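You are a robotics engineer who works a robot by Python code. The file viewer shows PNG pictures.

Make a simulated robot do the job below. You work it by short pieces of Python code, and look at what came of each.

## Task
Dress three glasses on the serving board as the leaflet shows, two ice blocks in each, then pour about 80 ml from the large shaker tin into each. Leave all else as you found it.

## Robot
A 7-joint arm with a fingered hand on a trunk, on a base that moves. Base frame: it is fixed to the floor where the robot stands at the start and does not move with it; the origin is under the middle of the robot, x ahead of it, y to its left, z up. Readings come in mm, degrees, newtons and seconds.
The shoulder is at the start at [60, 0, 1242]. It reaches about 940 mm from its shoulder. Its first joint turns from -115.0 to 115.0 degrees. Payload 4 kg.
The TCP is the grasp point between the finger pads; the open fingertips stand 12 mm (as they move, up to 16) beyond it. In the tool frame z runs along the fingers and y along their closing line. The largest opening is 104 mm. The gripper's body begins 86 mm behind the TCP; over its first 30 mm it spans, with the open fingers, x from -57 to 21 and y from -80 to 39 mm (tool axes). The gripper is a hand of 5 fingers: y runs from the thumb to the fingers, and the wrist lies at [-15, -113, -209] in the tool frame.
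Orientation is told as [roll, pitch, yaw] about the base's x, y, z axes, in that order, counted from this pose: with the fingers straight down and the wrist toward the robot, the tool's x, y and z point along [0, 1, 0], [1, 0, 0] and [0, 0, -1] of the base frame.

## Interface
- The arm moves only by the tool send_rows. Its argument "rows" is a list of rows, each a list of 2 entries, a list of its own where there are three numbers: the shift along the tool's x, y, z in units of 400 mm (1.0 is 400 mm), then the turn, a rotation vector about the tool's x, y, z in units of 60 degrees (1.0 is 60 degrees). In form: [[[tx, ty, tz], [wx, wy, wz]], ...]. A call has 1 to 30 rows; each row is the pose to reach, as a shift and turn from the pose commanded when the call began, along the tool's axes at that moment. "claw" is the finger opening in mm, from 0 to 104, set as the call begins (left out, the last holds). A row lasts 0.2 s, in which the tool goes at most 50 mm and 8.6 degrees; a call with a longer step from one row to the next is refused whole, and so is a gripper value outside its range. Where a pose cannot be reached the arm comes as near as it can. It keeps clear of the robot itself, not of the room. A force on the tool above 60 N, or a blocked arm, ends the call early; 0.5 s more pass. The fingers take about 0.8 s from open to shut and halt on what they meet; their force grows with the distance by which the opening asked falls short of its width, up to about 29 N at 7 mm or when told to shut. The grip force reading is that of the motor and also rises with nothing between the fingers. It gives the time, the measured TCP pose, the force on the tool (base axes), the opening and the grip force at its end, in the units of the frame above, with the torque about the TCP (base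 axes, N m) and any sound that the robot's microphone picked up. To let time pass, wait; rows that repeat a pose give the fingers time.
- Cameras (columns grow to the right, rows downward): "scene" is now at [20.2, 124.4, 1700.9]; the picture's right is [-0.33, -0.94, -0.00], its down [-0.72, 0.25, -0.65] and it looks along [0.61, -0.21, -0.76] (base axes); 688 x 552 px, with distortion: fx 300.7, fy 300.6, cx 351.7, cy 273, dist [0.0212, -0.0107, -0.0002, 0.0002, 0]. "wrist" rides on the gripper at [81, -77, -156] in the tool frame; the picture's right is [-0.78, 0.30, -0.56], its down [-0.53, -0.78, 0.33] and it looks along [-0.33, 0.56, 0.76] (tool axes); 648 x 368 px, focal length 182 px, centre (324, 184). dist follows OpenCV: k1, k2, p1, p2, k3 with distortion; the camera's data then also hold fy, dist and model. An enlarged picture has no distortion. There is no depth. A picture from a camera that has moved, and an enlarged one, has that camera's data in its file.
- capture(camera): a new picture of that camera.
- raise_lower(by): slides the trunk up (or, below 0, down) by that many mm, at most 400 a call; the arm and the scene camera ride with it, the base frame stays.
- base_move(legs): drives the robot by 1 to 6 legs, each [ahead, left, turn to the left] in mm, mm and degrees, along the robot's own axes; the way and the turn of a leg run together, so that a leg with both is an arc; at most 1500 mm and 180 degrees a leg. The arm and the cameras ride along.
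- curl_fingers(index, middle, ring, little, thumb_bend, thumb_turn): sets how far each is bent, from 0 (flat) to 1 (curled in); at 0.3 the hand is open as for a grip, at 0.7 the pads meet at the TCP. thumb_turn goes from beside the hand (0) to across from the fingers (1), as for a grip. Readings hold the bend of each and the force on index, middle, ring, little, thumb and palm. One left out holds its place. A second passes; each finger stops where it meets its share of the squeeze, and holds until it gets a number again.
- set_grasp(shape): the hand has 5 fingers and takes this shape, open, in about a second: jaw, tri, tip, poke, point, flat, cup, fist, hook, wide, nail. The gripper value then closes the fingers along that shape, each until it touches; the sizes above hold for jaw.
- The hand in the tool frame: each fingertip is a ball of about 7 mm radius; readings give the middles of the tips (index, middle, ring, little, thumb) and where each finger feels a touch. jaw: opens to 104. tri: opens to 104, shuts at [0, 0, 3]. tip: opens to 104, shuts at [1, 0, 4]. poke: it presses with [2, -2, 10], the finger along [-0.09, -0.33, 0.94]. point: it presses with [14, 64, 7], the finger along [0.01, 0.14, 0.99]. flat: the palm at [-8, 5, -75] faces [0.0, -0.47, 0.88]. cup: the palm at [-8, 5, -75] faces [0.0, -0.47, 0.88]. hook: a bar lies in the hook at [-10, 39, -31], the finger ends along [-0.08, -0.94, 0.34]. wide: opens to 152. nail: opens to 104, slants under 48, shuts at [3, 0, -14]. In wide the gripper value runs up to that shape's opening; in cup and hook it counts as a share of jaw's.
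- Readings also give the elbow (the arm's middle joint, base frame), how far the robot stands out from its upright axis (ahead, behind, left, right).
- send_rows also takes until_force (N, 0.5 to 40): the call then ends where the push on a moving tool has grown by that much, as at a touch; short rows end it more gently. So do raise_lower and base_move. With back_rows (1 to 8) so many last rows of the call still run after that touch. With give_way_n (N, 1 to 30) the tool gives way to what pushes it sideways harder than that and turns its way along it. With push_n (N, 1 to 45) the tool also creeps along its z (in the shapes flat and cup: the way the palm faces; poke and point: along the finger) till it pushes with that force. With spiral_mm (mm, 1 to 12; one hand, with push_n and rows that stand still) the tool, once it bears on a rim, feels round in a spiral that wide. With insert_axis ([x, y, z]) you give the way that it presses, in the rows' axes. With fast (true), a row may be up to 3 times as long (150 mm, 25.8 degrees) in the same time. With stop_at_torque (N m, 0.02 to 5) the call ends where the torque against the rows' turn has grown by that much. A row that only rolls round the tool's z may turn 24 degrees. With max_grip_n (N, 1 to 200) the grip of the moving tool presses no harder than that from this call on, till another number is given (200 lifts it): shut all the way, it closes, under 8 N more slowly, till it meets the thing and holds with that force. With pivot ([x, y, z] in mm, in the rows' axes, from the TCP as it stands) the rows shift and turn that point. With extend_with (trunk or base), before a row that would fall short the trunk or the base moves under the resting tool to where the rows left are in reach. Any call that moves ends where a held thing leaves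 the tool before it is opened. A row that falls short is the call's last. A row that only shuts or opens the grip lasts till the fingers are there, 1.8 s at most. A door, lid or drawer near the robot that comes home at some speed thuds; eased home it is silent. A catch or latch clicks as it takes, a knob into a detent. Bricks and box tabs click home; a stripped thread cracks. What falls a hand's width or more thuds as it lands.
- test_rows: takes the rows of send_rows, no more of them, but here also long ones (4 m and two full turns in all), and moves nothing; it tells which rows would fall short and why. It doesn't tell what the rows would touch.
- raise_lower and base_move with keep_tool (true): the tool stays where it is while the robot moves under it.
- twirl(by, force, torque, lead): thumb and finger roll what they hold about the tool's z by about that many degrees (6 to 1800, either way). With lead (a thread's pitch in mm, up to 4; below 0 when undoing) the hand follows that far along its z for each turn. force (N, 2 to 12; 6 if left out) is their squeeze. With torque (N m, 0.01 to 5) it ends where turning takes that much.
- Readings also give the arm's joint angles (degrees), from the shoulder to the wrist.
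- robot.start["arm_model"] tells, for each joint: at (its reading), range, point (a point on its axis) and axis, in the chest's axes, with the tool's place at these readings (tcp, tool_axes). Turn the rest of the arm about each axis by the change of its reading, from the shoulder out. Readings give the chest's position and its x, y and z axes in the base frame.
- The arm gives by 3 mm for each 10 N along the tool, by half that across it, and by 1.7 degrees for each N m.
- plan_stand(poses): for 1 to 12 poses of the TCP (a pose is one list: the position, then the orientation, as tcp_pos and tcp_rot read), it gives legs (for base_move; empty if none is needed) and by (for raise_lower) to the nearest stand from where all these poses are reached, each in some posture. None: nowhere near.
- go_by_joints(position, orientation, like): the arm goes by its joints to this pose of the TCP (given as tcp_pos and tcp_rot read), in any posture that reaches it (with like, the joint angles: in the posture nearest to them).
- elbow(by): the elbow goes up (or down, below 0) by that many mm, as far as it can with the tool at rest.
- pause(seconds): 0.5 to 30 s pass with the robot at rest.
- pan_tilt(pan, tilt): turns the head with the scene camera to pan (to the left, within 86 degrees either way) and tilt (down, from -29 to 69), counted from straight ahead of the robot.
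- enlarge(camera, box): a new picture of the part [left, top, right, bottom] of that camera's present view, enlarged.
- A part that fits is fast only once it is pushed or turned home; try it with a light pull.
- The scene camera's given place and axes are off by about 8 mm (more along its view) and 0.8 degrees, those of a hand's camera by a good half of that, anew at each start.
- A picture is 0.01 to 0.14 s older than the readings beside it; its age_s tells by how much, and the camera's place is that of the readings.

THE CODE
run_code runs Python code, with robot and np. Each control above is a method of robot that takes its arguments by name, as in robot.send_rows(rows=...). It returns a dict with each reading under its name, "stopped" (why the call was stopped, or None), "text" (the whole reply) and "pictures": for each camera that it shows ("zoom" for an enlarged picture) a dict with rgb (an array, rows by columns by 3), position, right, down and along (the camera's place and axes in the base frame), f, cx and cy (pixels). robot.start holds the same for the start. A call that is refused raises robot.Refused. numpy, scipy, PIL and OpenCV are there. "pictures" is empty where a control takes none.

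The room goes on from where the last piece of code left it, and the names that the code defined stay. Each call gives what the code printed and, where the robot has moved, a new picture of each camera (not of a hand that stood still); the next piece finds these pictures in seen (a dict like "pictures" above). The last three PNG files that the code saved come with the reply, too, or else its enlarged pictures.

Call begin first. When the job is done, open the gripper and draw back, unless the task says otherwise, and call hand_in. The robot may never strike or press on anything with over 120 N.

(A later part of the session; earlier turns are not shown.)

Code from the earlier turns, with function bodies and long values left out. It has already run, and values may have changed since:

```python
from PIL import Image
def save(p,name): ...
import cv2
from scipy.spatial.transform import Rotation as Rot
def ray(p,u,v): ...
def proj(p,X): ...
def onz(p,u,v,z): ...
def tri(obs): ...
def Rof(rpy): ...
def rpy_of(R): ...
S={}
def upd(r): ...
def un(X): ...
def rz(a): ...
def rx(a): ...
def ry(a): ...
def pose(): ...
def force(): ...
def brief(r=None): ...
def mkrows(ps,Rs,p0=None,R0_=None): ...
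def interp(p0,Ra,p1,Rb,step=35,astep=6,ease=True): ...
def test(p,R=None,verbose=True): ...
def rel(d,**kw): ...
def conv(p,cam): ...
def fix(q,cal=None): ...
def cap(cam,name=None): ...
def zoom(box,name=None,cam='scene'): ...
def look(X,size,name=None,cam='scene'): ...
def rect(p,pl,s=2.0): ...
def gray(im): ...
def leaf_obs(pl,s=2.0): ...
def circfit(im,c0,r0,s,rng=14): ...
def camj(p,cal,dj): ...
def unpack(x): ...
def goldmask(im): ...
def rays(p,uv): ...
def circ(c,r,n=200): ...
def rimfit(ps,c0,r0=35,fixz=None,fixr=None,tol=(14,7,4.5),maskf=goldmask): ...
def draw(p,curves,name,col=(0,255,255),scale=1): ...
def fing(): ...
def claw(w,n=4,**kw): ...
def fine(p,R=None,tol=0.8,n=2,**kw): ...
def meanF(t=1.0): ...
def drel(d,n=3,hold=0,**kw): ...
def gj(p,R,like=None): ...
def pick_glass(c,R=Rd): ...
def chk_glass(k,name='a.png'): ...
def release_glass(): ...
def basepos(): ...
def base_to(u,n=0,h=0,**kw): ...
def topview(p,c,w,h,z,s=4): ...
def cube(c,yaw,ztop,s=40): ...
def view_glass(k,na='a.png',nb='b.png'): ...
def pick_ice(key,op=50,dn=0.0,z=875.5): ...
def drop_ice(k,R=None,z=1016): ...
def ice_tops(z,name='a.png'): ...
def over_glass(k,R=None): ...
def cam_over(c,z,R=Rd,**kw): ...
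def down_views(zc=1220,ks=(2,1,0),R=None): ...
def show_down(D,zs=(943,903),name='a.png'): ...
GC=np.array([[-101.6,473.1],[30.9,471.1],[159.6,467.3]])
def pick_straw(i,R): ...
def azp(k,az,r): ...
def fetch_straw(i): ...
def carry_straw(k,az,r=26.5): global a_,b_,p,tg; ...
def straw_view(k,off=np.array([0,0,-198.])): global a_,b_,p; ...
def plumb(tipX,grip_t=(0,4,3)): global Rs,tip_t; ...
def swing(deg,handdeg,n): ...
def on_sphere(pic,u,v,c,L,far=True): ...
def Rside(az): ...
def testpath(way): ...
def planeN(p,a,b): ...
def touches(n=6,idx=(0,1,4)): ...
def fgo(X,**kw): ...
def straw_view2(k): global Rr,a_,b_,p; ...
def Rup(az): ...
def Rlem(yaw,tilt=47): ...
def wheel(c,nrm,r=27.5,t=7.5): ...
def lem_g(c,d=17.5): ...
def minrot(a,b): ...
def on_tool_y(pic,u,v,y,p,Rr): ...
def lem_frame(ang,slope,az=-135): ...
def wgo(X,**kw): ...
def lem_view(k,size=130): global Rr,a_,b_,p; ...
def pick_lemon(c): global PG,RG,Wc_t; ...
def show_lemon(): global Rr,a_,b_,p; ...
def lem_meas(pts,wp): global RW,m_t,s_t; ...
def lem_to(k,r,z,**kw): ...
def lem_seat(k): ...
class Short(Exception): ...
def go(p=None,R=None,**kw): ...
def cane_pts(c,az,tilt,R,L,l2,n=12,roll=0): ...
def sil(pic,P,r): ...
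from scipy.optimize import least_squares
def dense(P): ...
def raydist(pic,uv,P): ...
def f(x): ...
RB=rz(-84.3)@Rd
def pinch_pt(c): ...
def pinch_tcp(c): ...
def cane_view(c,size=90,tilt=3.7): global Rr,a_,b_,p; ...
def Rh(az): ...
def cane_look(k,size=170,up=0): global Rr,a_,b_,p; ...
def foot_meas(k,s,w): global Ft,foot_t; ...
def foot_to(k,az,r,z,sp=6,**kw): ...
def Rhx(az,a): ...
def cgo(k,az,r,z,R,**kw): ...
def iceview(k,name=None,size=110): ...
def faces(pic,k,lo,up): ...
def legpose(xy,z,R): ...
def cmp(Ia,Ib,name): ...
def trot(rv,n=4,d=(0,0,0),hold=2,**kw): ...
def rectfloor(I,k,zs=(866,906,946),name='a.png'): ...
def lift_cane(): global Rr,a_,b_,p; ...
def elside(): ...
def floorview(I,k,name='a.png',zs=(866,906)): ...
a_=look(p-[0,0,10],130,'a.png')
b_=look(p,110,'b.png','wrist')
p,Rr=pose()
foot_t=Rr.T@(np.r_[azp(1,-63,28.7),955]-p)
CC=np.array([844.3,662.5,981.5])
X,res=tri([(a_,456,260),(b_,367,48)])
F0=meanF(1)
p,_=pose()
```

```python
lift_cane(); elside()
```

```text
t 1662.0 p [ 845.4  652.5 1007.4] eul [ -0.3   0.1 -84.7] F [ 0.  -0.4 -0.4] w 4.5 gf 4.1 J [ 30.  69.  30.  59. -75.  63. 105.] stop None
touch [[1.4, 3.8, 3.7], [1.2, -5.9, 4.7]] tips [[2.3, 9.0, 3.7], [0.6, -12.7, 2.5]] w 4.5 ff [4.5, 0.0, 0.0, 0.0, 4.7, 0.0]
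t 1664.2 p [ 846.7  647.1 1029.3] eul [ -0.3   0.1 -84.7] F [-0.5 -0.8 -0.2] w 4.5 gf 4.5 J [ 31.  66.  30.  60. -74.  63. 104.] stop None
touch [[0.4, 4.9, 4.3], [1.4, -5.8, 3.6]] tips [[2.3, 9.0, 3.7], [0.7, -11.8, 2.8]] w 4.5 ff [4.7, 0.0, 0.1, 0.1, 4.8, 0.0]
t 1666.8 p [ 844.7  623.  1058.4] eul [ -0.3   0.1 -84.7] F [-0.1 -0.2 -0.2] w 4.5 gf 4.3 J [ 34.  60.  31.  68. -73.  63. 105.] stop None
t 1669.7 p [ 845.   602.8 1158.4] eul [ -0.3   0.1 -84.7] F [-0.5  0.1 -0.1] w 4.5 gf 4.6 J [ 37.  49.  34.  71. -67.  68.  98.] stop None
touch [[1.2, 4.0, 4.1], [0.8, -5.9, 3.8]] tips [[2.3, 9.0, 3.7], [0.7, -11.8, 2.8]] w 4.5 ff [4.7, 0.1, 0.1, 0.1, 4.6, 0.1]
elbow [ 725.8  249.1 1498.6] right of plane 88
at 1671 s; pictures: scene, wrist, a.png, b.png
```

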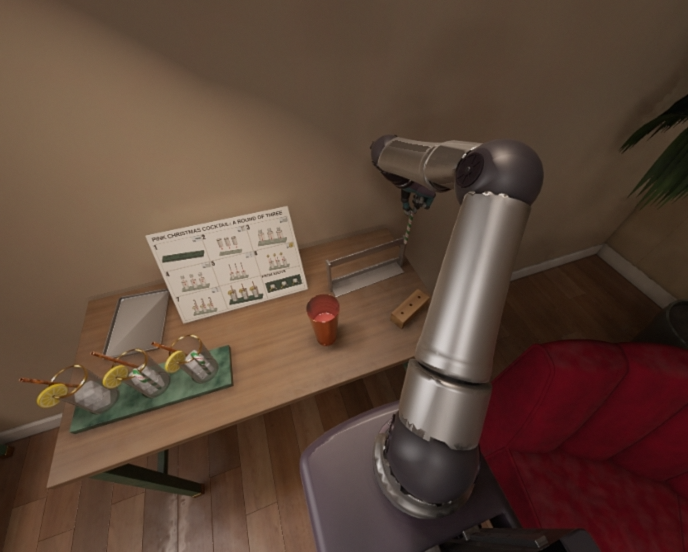

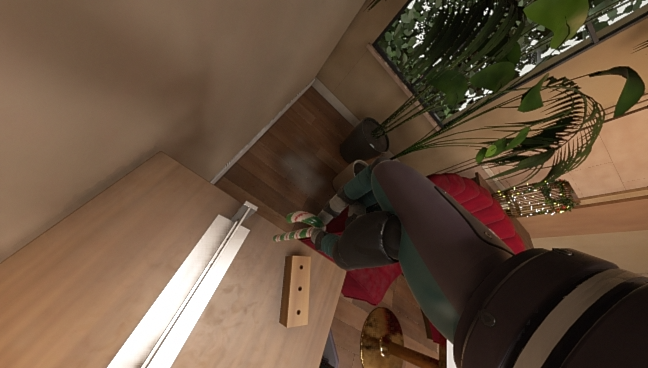

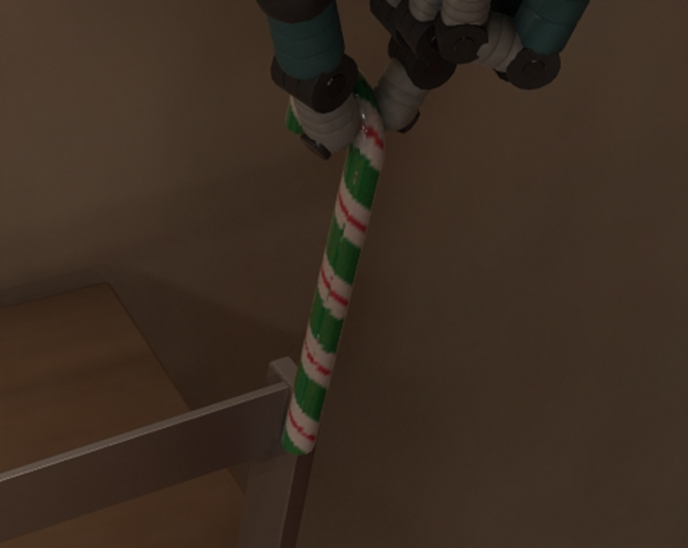

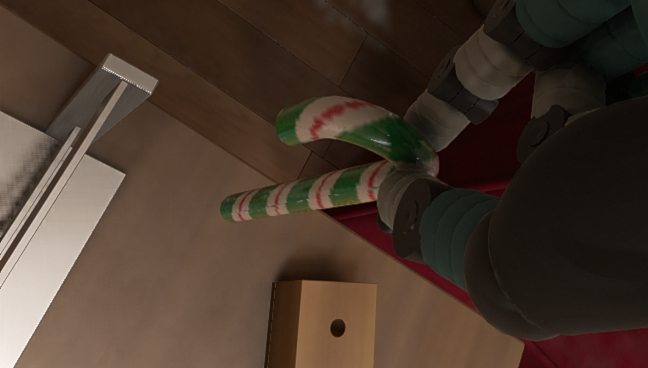

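```python
k=0; foot_meas(k,(297,445),(231,208))
go([690,590,1220],Rh(150),step=20,astep=4); touches(1,idx=(0,4)); 
if elside()<110: r=upd(robot.elbow(by=-40)); elside()
base_to(200,-20,0); touches(1,idx=(0,4))
upd(robot.pan_tilt(pan=15,tilt=52))
a_c=np.degrees(np.arctan2(-1.4-foot_t[1],132)); print(a_c)
Rc=Rhx(190,a_c)@Rot.from_rotvec([0,np.radians(-2),0]).as_matrix()
testpath([([130,570,1230],Rh(175)),([-70,545,1230],Rc),(np.r_[azp(0,25,15),1180],Rc),(np.r_[azp(0,25,22),1035],Rc)])
go([130,570,1230],Rh(175),step=20,astep=4); go([-70,545,1230],Rc,step=20,astep=4); touches(1,idx=(0,4))
cgo(k,25,14,1090,Rc,step=12); cgo(k,25,14,1020,Rc,step=12); upd(robot.pause(seconds=1)); elside()
cane_look(k,200,up=-10)
```

```text
foot [ 843.6  606.1 1025.2] res [0.3 0.3] tool [  3.   -0.3 133.4] r 954.5 az 8.0
t 1674.4 p [ 690.7  590.3 1222.1] eul [  0.1   0.3 -29.9] F [ 0.1 -0.6  0.2] w 2.8 gf 4.5 J [ 50.  34.  55.  94. -65.  44.  63.] stop None
touch [[1.6, 3.4, 5.7], [1.1, -5.5, 4.0]] tips [[1.1, 8.5, 4.7], [0.2, -10.5, 3.6]] w 2.4 ff [4.7, 0.0, 0.1, 0.0, 4.8, 0.0]
elbow [ 715.   163.7 1558.2] right of plane 123
base (array([205.5, -22.2]), np.float64(0.492607789602431)) None
t 1677.7 p [ 324.8  588.5 1220.8] eul [  0.1   0.  -29.7] F [-0.7  0.7  1.1] w 2.3 gf 4.6 J [ 50.  34.  55.  94. -65.  45.  63.] stop None
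touch [[0.5, 4.1, 5.0], [1.3, -5.2, 4.2]] tips [[1.1, 8.5, 4.7], [0.2, -10.5, 3.6]] w 2.3 ff [4.8, 0.0, 0.0, 0.0, 4.8, 0.0]
-0.4573420564969941
7 every row is in reach
fingertips at the last pose, as now bent (base frame): [[262.0, 424.0, 1030.0], [262.0, 411.0, 1091.0], [275.0, 400.0, 1100.0], [285.0, 393.0, 1104.0], [253.0, 407.0, 1032.0]]
t 1682.5 p [ 129.9  569.7 1229.5] eul [-0.  -0.1 -5.1] F [-0.1  0.  -0.6] w 2.3 gf 4.5 J [ 38.  32.  64.  99. -64.  44.  59.] stop None
t 1686.2 p [ -68.2  545.5 1230.4] eul [-0.4 -1.7 10.2] F [ 0.3 -0.4 -0.5] w 2.3 gf 4.8 J [ 11.  39.  62.  90. -70.  53.  63.] stop None
touch [[1.4, 4.0, 5.1], [0.9, -5.9, 4.1]] tips [[1.1, 8.5, 4.7], [0.2, -10.5, 3.6]] w 2.3 ff [4.7, 0.0, 0.0, 0.1, 4.7, 0.0]
t 1688.7 p [ -92.3  479.9 1223.6] eul [-0.4 -2.1 10.3] F [-0.2  0.8 -0.2] w 2.3 gf 4.0 J [  8.  33.  63.  98. -70.  54.  73.] stop None
t 1690.9 p [ -89.2  479.4 1157.7] eul [-0.7 -2.3  9.8] F [-0.8  0.4  0.4] w 0.1 gf 4.9 J [  4.  38.  57. 102. -80.  49.  83.] stop stopped in row 8: the held thing left the tool; the commanded pose is now the measured one
  >> ['stopped in row 8: the held thing left the tool; the commanded pose is now the measured one']
elbow [ 218.   249.7 1543.4] right of plane 143
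at 1692 s; pictures: scene, wrist, a.png, b.png
```

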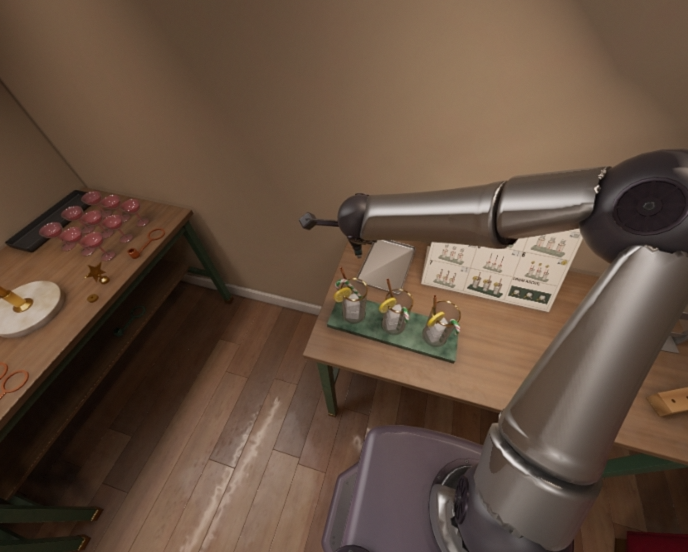

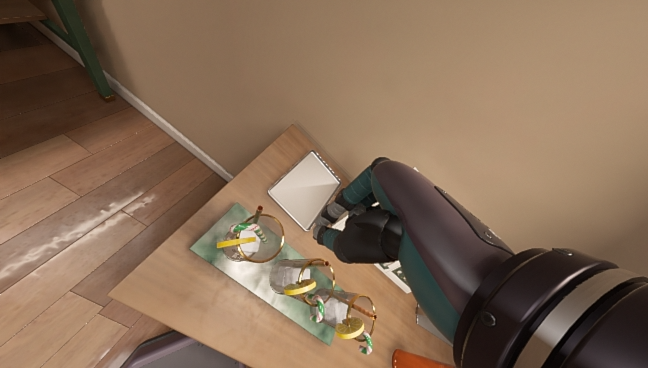

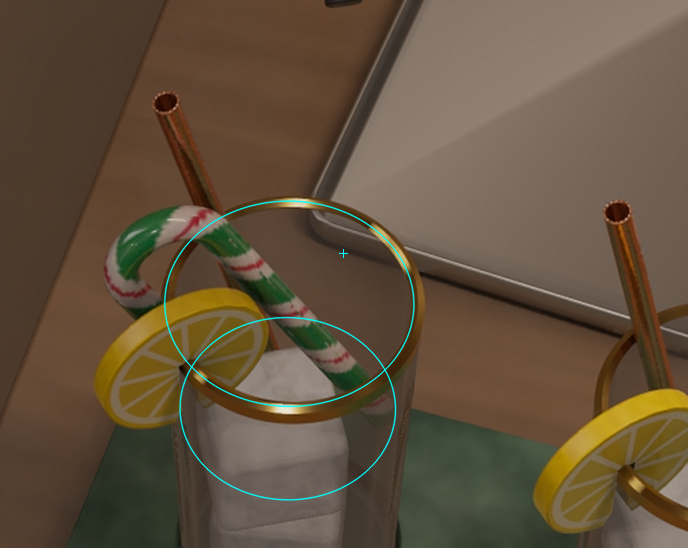

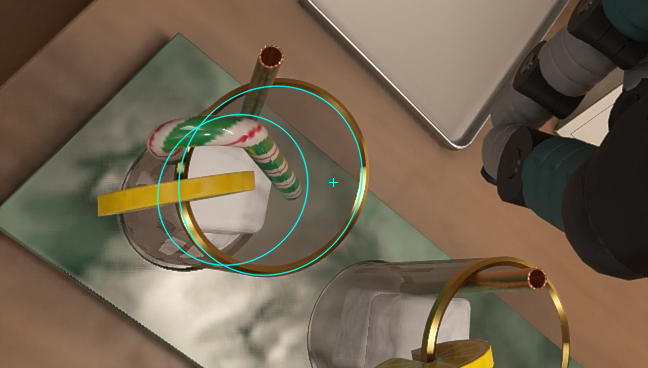

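```python
claw(20,4,max_grip_n=15)
G1=look([-115,468,985],170,'a.png'); G2=look([-112,468,990],150,'b.png','wrist')
go(pose()[0]+[90,50,0],pose()[1],step=20)
G3=look([-112,468,990],170,'c.png','wrist')
```

```text
t 1696.2 p [  -0.9  529.5 1158.5] eul [-0.7 -2.3  9.8] F [ 1.7 -0.5 -0.1] w 20.9 gf 0.0 J [ 18.  37.  57. 103. -78.  40.  71.] stop None
at 1696 s; pictures: scene, wrist, a.png, b.png, c.png
```

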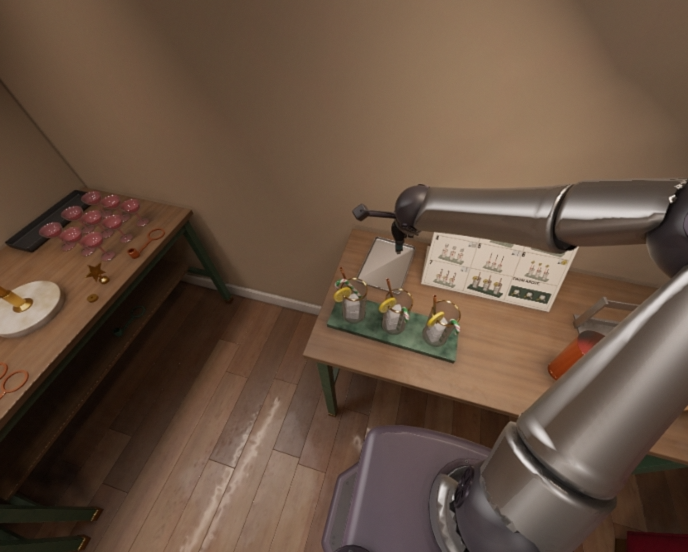

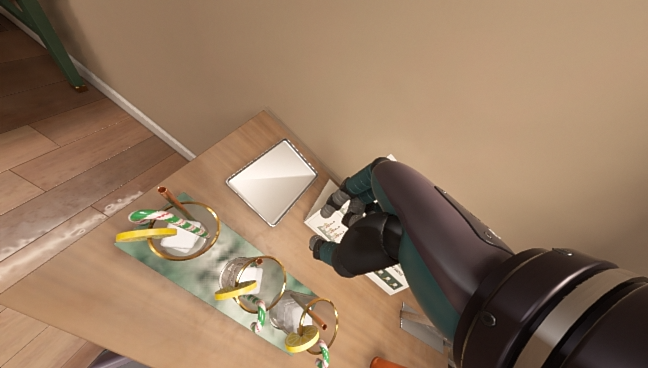

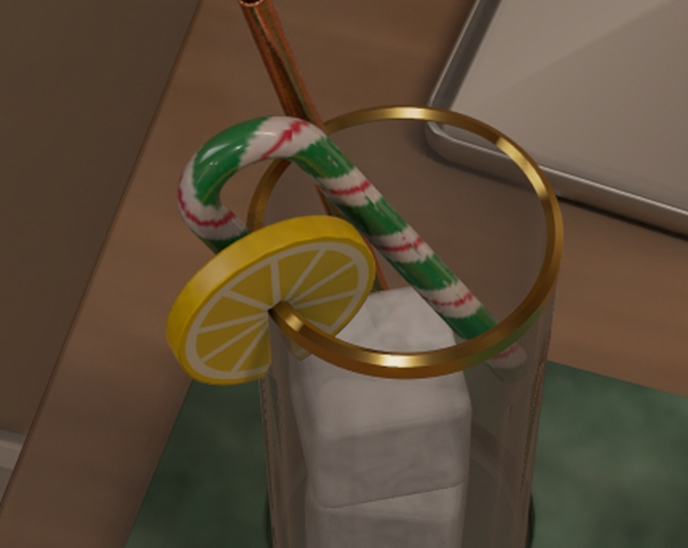

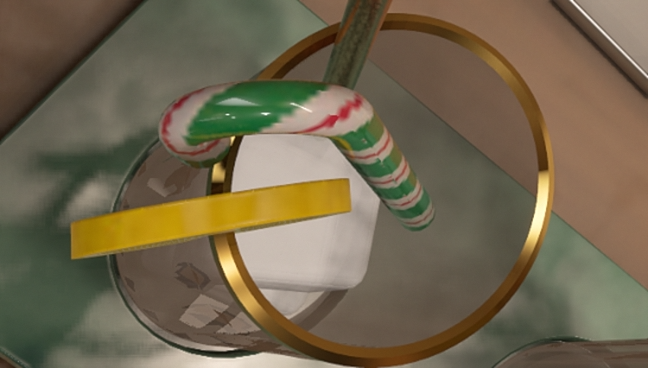

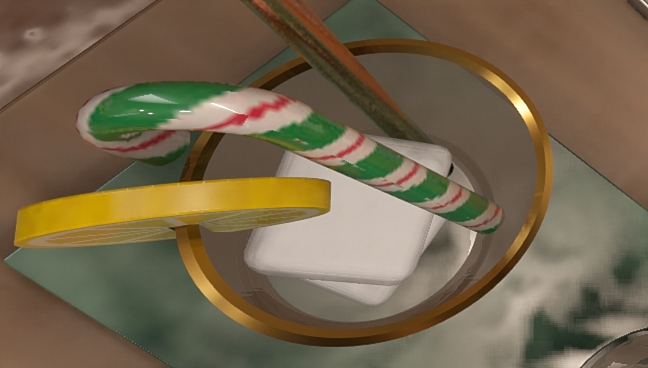

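```python
def cane_loc(n=24):
    a=np.linspace(0,np.pi,n); arc=np.c_[-15*np.cos(a),0*a,15*np.sin(a)]
    return np.vstack([[-15,0,-122],[-15,0,-61],arc,[15,0,-11]])
CL=cane_loc(); CLd=dense(CL)
def cane_w(x,L=CL): return x[:3]+L@Rot.from_rotvec(x[3:6]).as_matrix().T
cl=[(G1,[(478,325),(405,250),(347,188),(305,142),(270,137),(235,150),(203,178),(204,208),(228,235)]),
    (G2,[(395,183),(367,140),(345,112),(280,106),(215,111)]),
    (G3,[(440,195),(390,170),(340,146),(280,118),(210,105),(140,107)])]
ends=[(G1,(510,363)),(G2,(413,213)),(G3,(484,217))]
Ft,res=tri([(pc,*uv) for pc,uv in ends]); print('foot',Ft,res)
up=np.array([-128,462,1030])-Ft; up/=np.linalg.norm(up); hx=np.array([-1,-0.5,0.]); hx-=up*(up@hx); hx/=np.linalg.norm(hx)
x0=np.r_[Ft+122*up+15*hx,Rot.from_matrix(np.c_[hx,np.cross(up,hx),up]).as_rotvec()]
def f(x):
    P=cane_w(x,CLd); o=[]
    for pc,uv in cl:
        for u,v in uv:
            o_,d=ray(pc,u,v); W=P-o_; E=W-np.outer(W@d,d); o.append(E[np.argmin((E*E).sum(1))])
    return np.r_[np.concatenate(o),(P[0]-Ft)*0.5]
s=least_squares(f,x0,diff_step=1e-4,x_scale=[1,1,1,.02,.02,.02]); XC=s.x; print(XC,np.sqrt(np.mean(s.fun**2)))
RC_=Rot.from_rotvec(XC[3:]).as_matrix(); print('axes (hook, normal, up)\n',RC_.round(2))
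P=cane_w(XC); print((P[[0,2,8,13,19,-2,-1]]-[*GC[0],0]).round(0))
for g,n in [(G1,'a.png'),(G2,'b.png'),(G3,'c.png')]: draw(g,sil(g,P,5),n)
print('straw',tri([(G1,252,0),(b_,271,56)]))
```

```text
foot [-75.8 489.8 926.4] [0.4 0.3 0.6]
[-134.5  462.  1025.     0.6    0.    -2.4] 0.4571837681252669
axes (hook, normal, up)
 [[-0.7  0.6 -0.4]
 [-0.6 -0.8 -0.2]
 [-0.4  0.1  0.9]]
[[  28.   18.  922.]
 [ -23.   -2. 1031.]
 [ -31.   -7. 1039.]
 [ -39.  -13. 1039.]
 [ -44.  -19. 1030.]
 [ -43.  -20. 1019.]
 [ -39.  -18. 1009.]]
straw (array([-141.8,  486.9, 1062.5]), array([0.9, 0.9]))
at 1696 s; pictures: a.png, b.png, c.png
```

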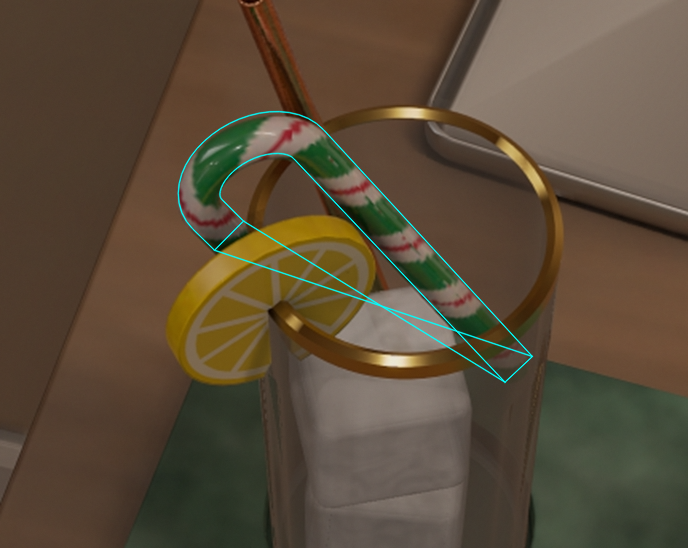

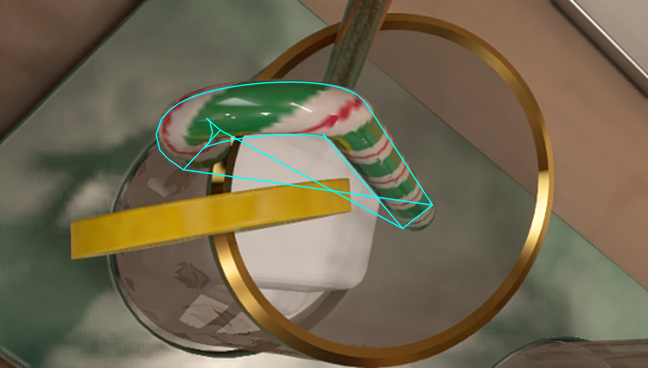

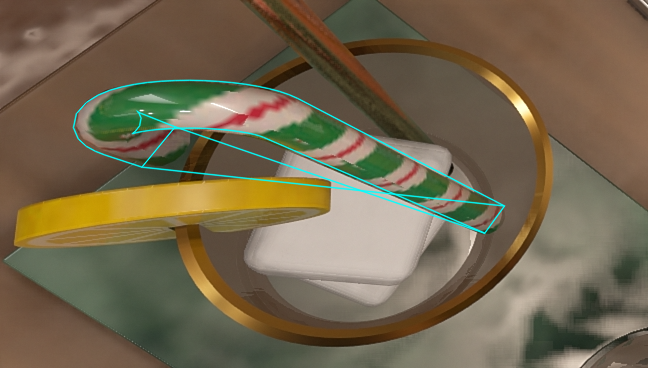

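```python
K6=look([*GC[0],885],110,None); floorview(K6,0,'a.png')
cam_over(GC[0],1290); G4=look([*GC[0],950],200,None,'wrist')
ims=[]
for z in (944,904):
    im=topview(G4,GC[0],84,84,z,8).copy(); cv2.circle(im,(336,336),int((32.2+(z-866)*2.6/135)*8),(0,255,255),1,cv2.LINE_AA); cv2.drawMarker(im,(336,336),(0,255,255),cv2.MARKER_CROSS,10,1); ims.append(im)
Image.fromarray(np.hstack(ims)).save('b.png'); brief()
```

```text
t 1697.1 p [ -16.9  543.9 1136.3] eul [0.1 0.  0.1] F [-0.4  0.4 -0.7] w 20.9 gf 0.0 J [ 10.  41.  52. 100. -83.  45.  86.] stop None
at 1697 s; pictures: scene, wrist, a.png, b.png
```

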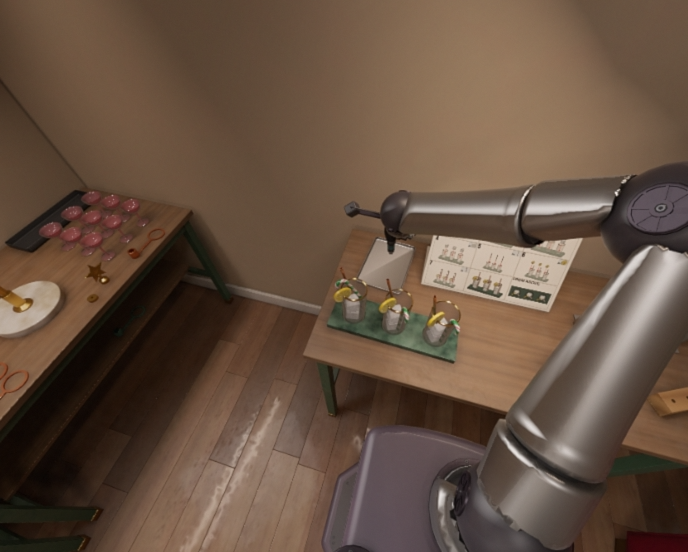

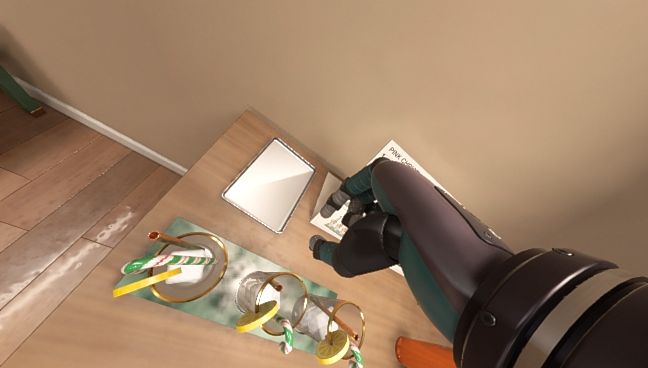

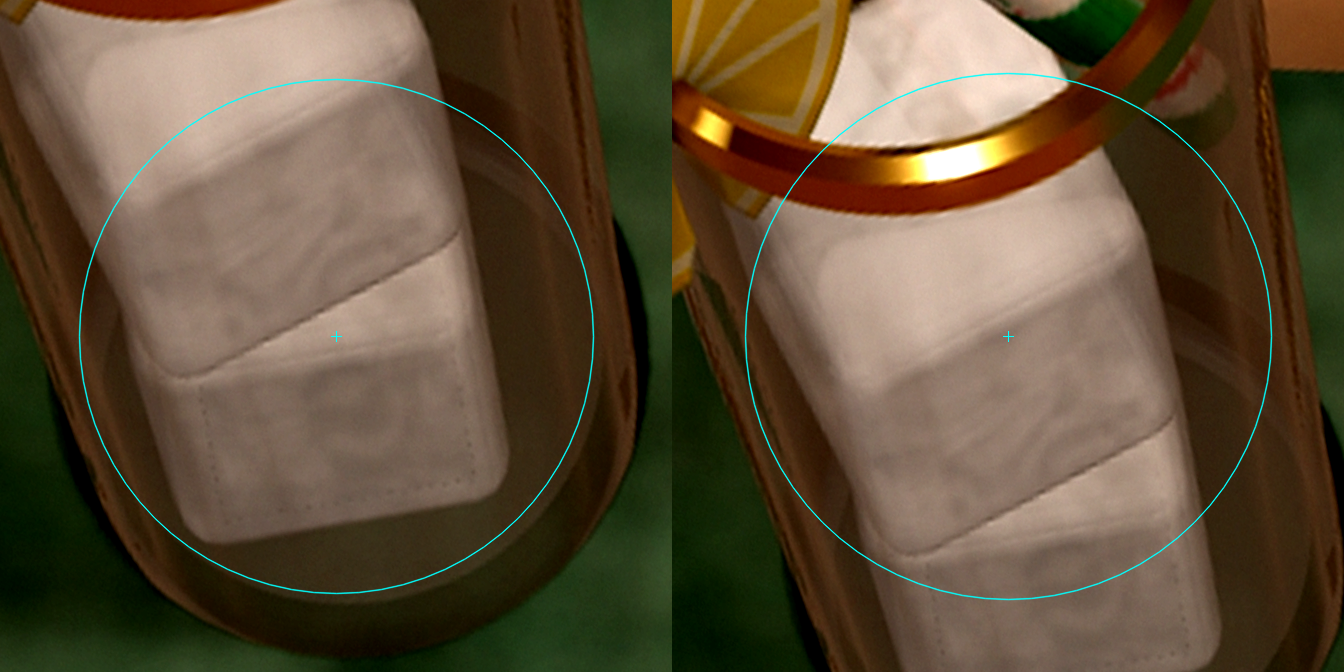

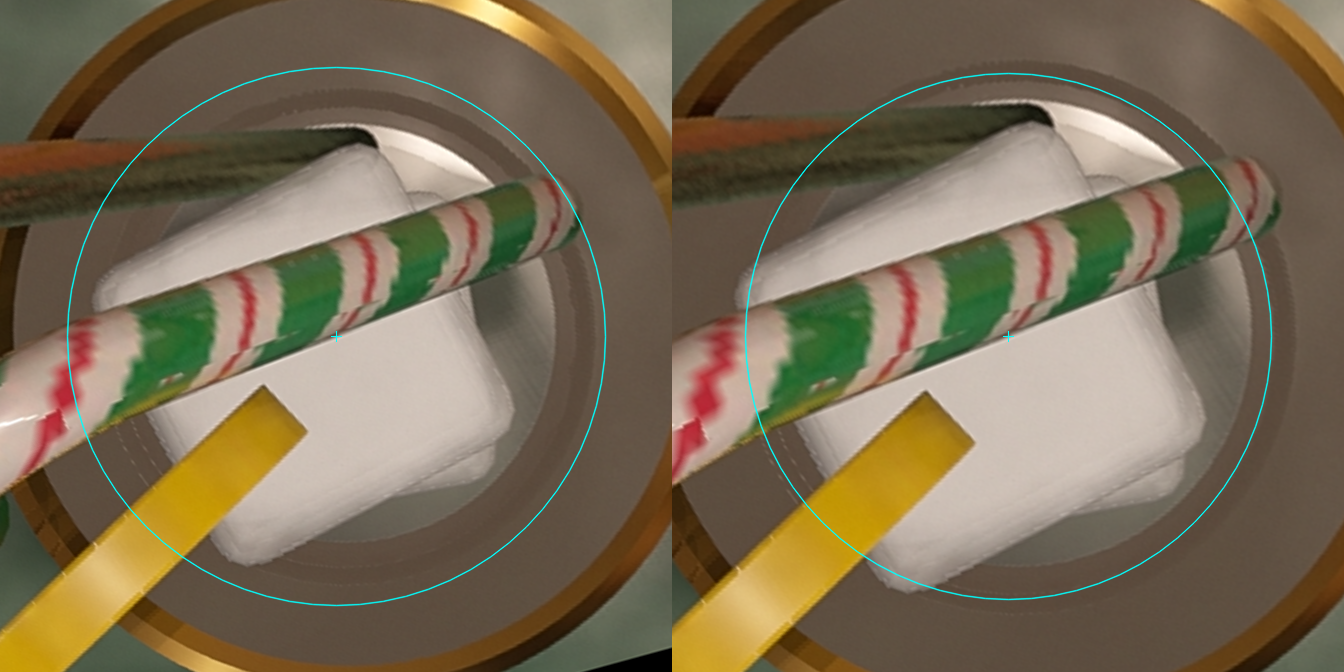

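```python
Rg=np.c_[RC_[:,0],-RC_[:,1],-RC_[:,2]]; print(Rg.round(2),np.linalg.det(Rg))
ang=np.radians(58); rodp=cane_w(XC,np.array([[-15*np.cos(ang),0,15*np.sin(ang)]]))[0]
ballp=cane_w(XC,np.array([[-11.5*np.cos(ang),0,11.5*np.sin(ang)]]))[0]; print(rodp,ballp)
Tg=ballp-Rg@np.array([0.5,-1.0,3.7])
claw(16,4,max_grip_n=15)
testpath([(Tg-Rg[:,2]*110,Rg),(Tg,Rg),(Tg+[45,20,5],Rh(220))])
go([-60,500,1170],Rh(200),step=20); go(Tg-Rg[:,2]*100,Rg,step=20); fine(Tg-Rg[:,2]*28,Rg,step=10)
def gview(size=90):
    global a_,b_,p,Rr
    p,Rr=pose(); P=cane_w(XC)
    tips=[np.array([p+Rr@np.array(S['fingertips'][i])]) for i in (0,4)]
    a_=look(ballp+[0,0,5],size,None); b_=look(ballp+[0,0,5],size*1.2,None,'wrist')
    draw(a_,sil(a_,P[::2],5)+tips,'a.png'); draw(b_,sil(b_,P[::2],5)+tips,'b.png')
gview(110); elside()
```

```text
[[-0.7 -0.6  0.4]
 [-0.6  0.8  0.2]
 [-0.4 -0.1 -0.9]] 0.9999999999999996
[-134.5  464.7 1039.8] [-134.5  464.1 1036.4]
6 every row is in reach
fingertips at the last pose, as now bent (base frame): [[252.0, 439.0, 1040.0], [261.0, 420.0, 1091.0], [277.0, 416.0, 1099.0], [287.0, 415.0, 1106.0], [251.0, 408.0, 1041.0]]
t 1700.0 p [ -60.4  502.4 1169.8] eul [ 0.2  0.  19.8] F [ 0.3 -0.4 -0.6] w 16.2 gf 0.1 J [ 15.  38.  61. 104. -76.  38.  66.] stop None
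t 1702.1 p [-179.2  443.7 1127.4] eul [ -9.  -25.1  41.4] F [-0.6  0.7 -0.1] w 16.2 gf 0.1 J [-18.  49.  53.  91. -84.  62.  55.] stop None
  !! off by 4.8 0.2
t 1705.8 p [-149.   460.7 1063.7] eul [ -8.5 -25.5  41.3] F [-0.2  0.4  0.2] w 16.2 gf 0.1 J [-16.  53.  48.  95. -93.  56.  62.] stop None
elbow [ 126.6  303.3 1481.1] right of plane 152
at 1706 s; pictures: scene, wrist, a.png, b.png
```

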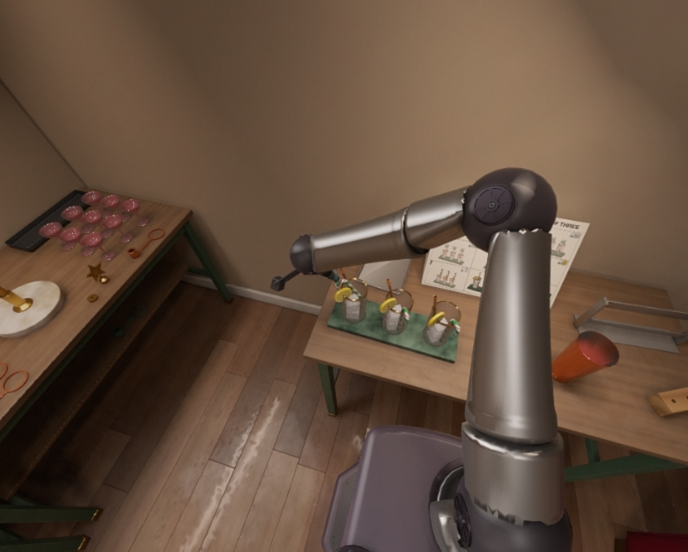

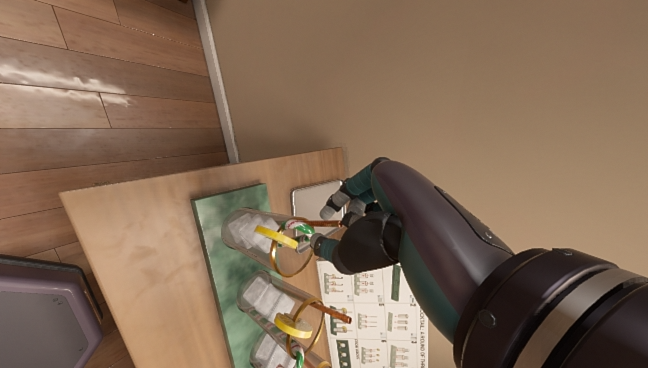

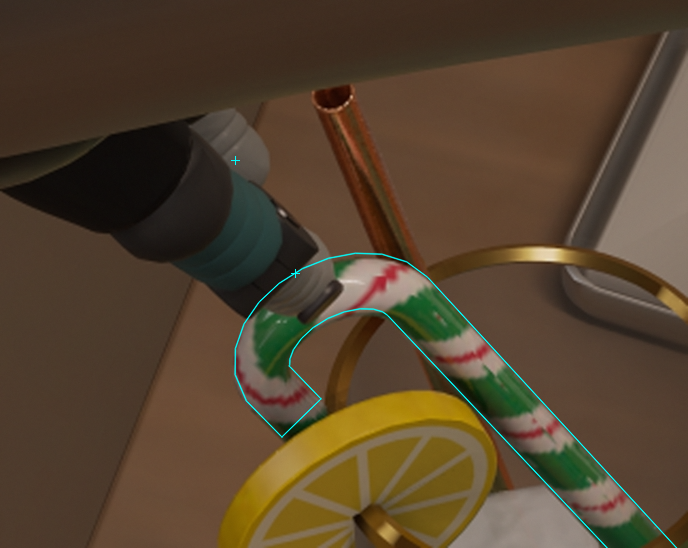

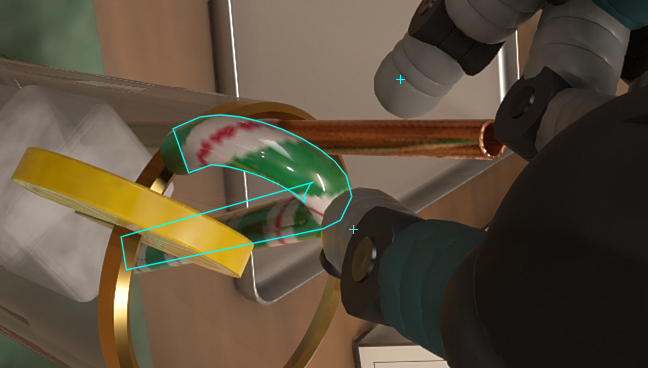

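```python
print(brief())
print(pose()[0], Tg, Rg)
gview()
```

```text
t 1705.8 p [-149.   460.7 1063.7] eul [ -8.5 -25.5  41.3] F [-0.2  0.4  0.2] w 16.2 gf 0.1 J [-16.  53.  48.  95. -93.  56.  62.] stop None
None
[-149.   460.7 1063.7] [-136.3  464.5 1039.7] [[-0.7 -0.6  0.4]
 [-0.6  0.8  0.2]
 [-0.4 -0.1 -0.9]]
at 1706 s; pictures: a.png, b.png
```

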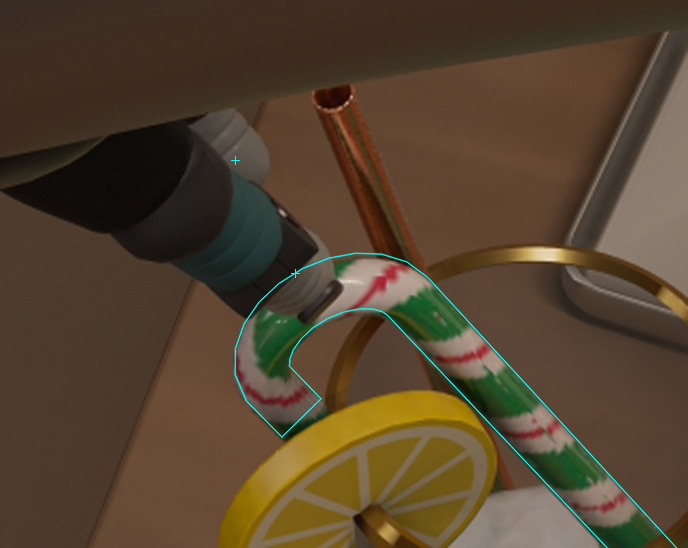

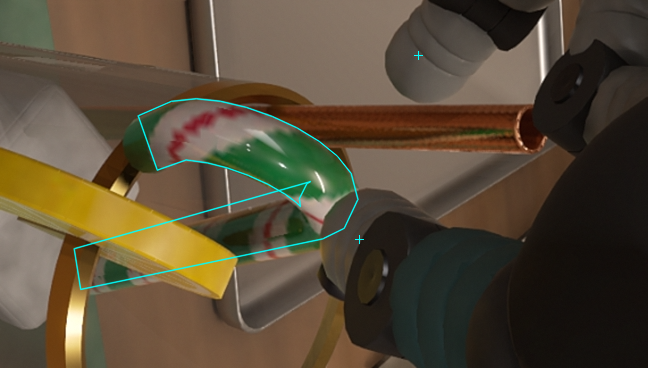

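```python
d=Tg-pose()[0]
drel(d*0.6,n=5,until_force=2.0)
gview()
print(S['fingertips'], S.get('touch'), S['finger forces'])
```

```text
t 1707.3 p [-140.2  463.  1049.6] eul [ -8.5 -25.5  41.3] F [ 0.4 -0.8  0.3] w 16.2 gf 0.0 J [-16.  54.  47.  96. -95.  55.  64.] stop None
[[0.5, 14.8, 4.1], [-9.5, -3.1, -47.3], [-25.0, -6.5, -54.5], [-35.6, -8.2, -61.2], [0.0, -16.0, 3.8]] None [0.1, 0.0, 0.0, 0.0, 0.1, 0.0]
at 1707 s; pictures: scene, wrist, a.png, b.png
```

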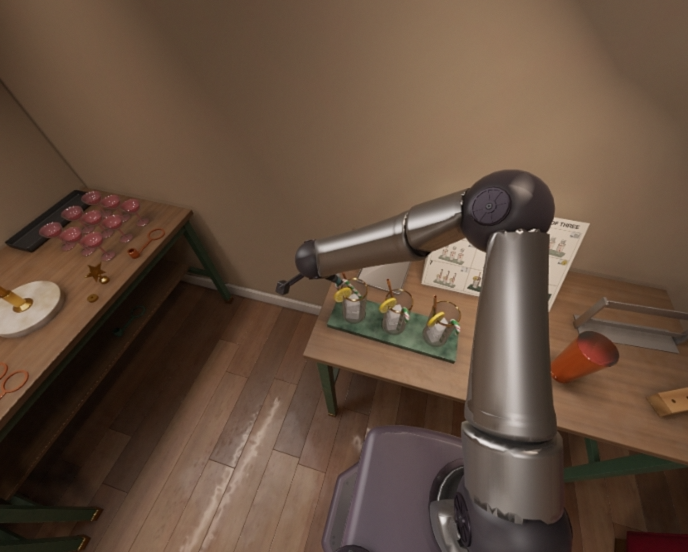

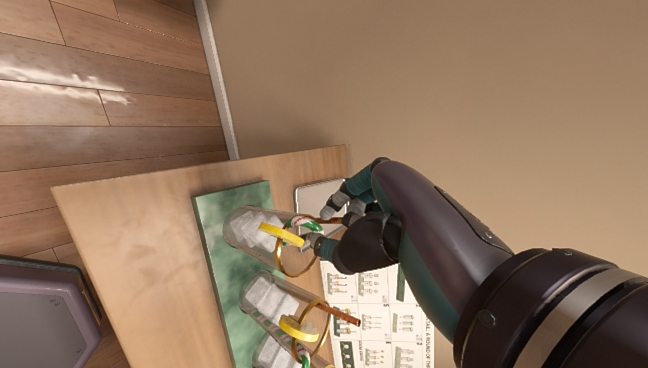

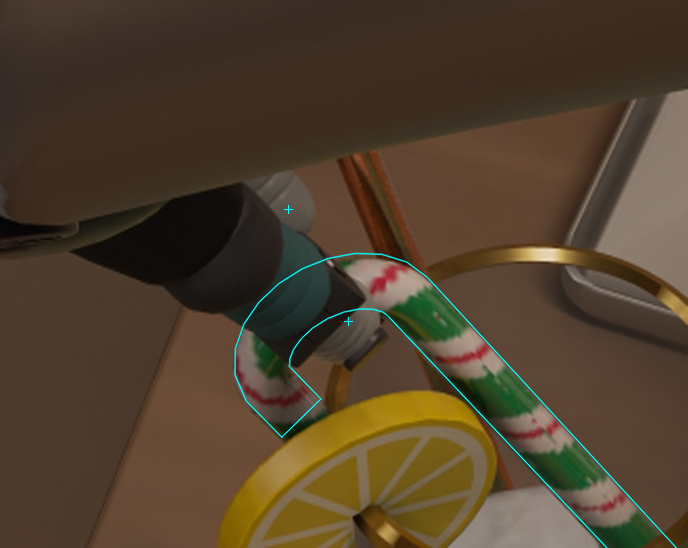

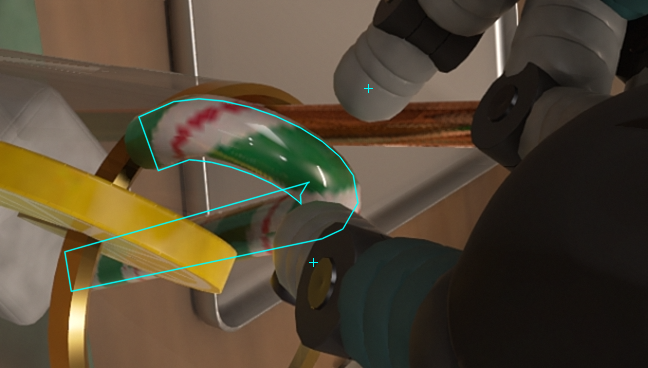

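```python
d=Tg-pose()[0]
drel(d,n=4,until_force=2.0)
gview()
print(pose()[0]-Tg, S.get('touch'), S['finger forces'])
```

```text
t 1708.6 p [-137.1  464.  1040.1] eul [ -8.5 -25.5  41.3] F [-1.1  1.1 -0.8] w 16.2 gf 0.0 J [-16.  55.  46.  96. -96.  54.  65.] stop None
[-0.8 -0.6  0.4] None [0.1, 0.1, 0.1, 0.1, 0.0, 0.1]
at 1709 s; pictures: scene, wrist, a.png, b.png
```

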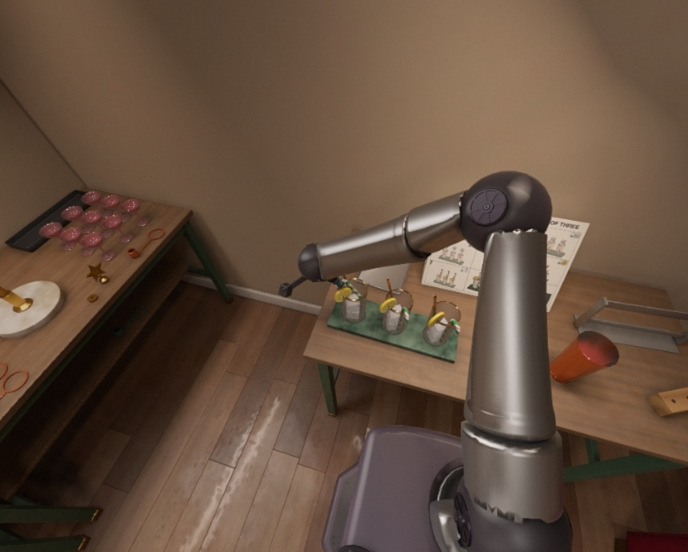

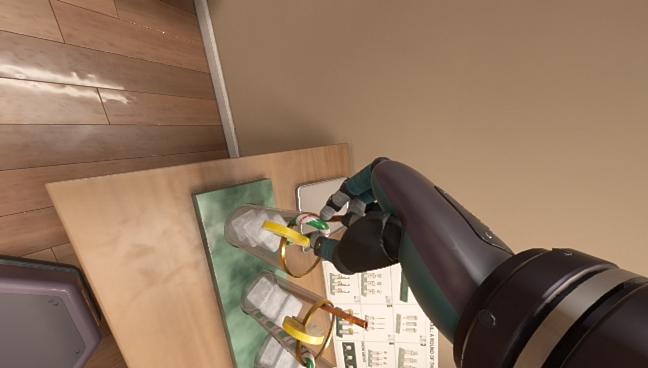

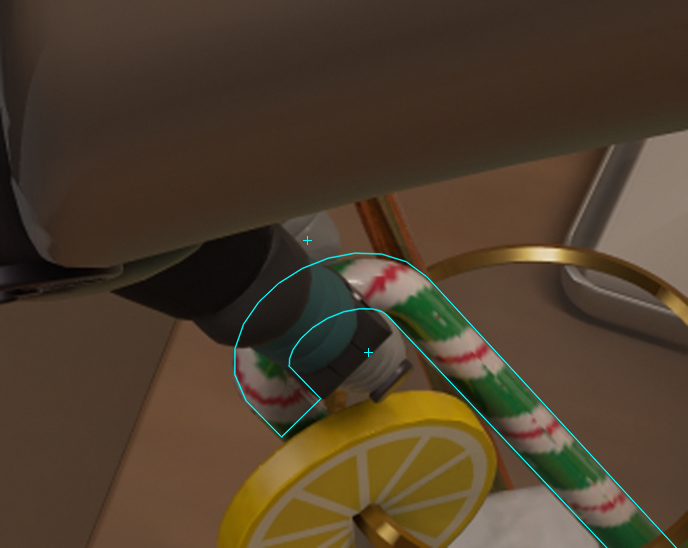

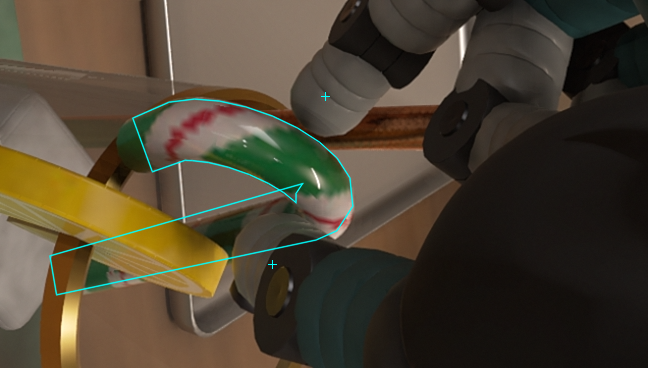

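```python
claw(0,8,max_grip_n=4.5); brief()
touches(2,(0,4))
gview()
```

```text
t 1710.5 p [-137.2  464.1 1040.1] eul [ -8.4 -25.5  41.3] F [-0.  -0.1 -0.3] w 2.8 gf 4.6 J [-16.  55.  46.  96. -96.  54.  65.] stop None
touch [[-0.2, 5.6, 3.0], [-1.0, -4.4, 2.0]] tips [[1.2, 10.4, 4.2], [-0.9, -10.1, 3.2]] w 3.0 ff [4.7, 0.0, 0.0, 0.1, 4.6, 0.0]
at 1712 s; pictures: scene, wrist, a.png, b.png
```

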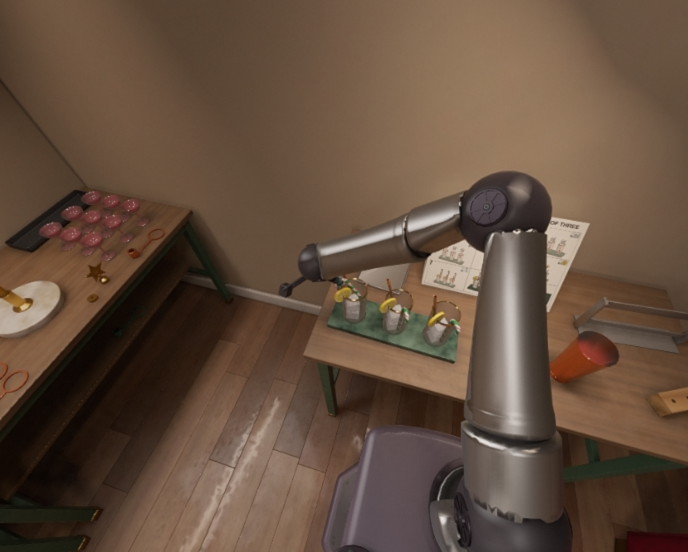

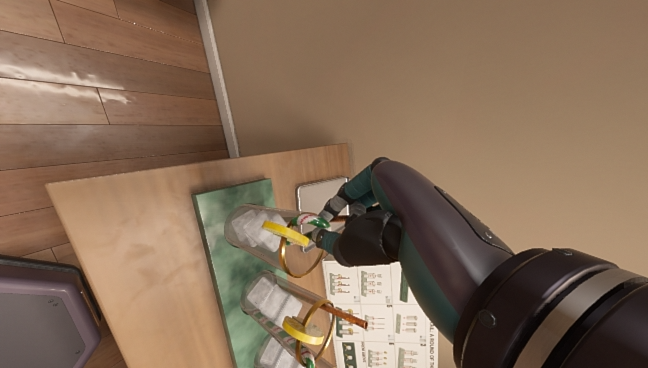

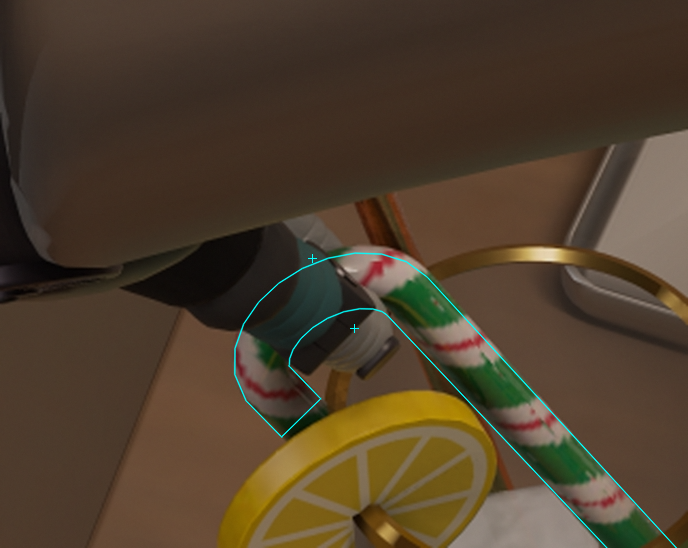

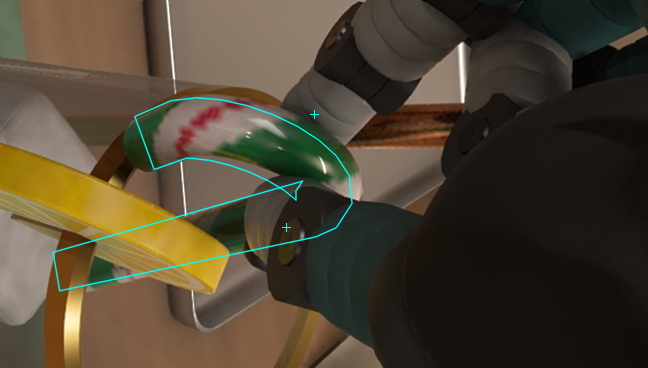

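```python
P=cane_w(XC); p,Rr=pose()
print(P[0],P[-1])
Fw=P[0] if P[0][2]<P[-1][2] else P[-1]
foot_t=Rr.T@(Fw-p); print(foot_t)
drel(-Rg[:,2]*22+np.array([0,0,4]),n=6,until_force=2.5)
drel([3,0,26],n=6,hold=1,until_force=2.5)
touches(1,(0,4))
cane_look(0,200,50)
```

```text
[-73.3 491.1 922.5] [-140.1  454.9 1008.8]
[ -8.8  -2.  136.2]
t 1713.2 p [-147.5  460.8 1064.4] eul [ -8.4 -25.5  41.3] F [-0.1  0.   0.6] w 3.0 gf 3.9 J [-15.  53.  48.  95. -93.  56.  62.] stop None
t 1714.8 p [-143.5  459.9 1089.3] eul [ -8.4 -25.5  41.3] F [ 0.4  0.3 -0.3] w 3.5 gf 4.6 J [-14.  50.  50.  96. -90.  57.  59.] stop None
touch [[0.4, 4.9, 2.1], [0.1, -4.0, 2.3]] tips [[0.7, 8.6, 4.4], [0.3, -10.4, 3.1]] w 3.5 ff [4.0, 0.1, 0.1, 0.0, 4.0, 0.0]
at 1715 s; pictures: scene, wrist, a.png, b.png
```

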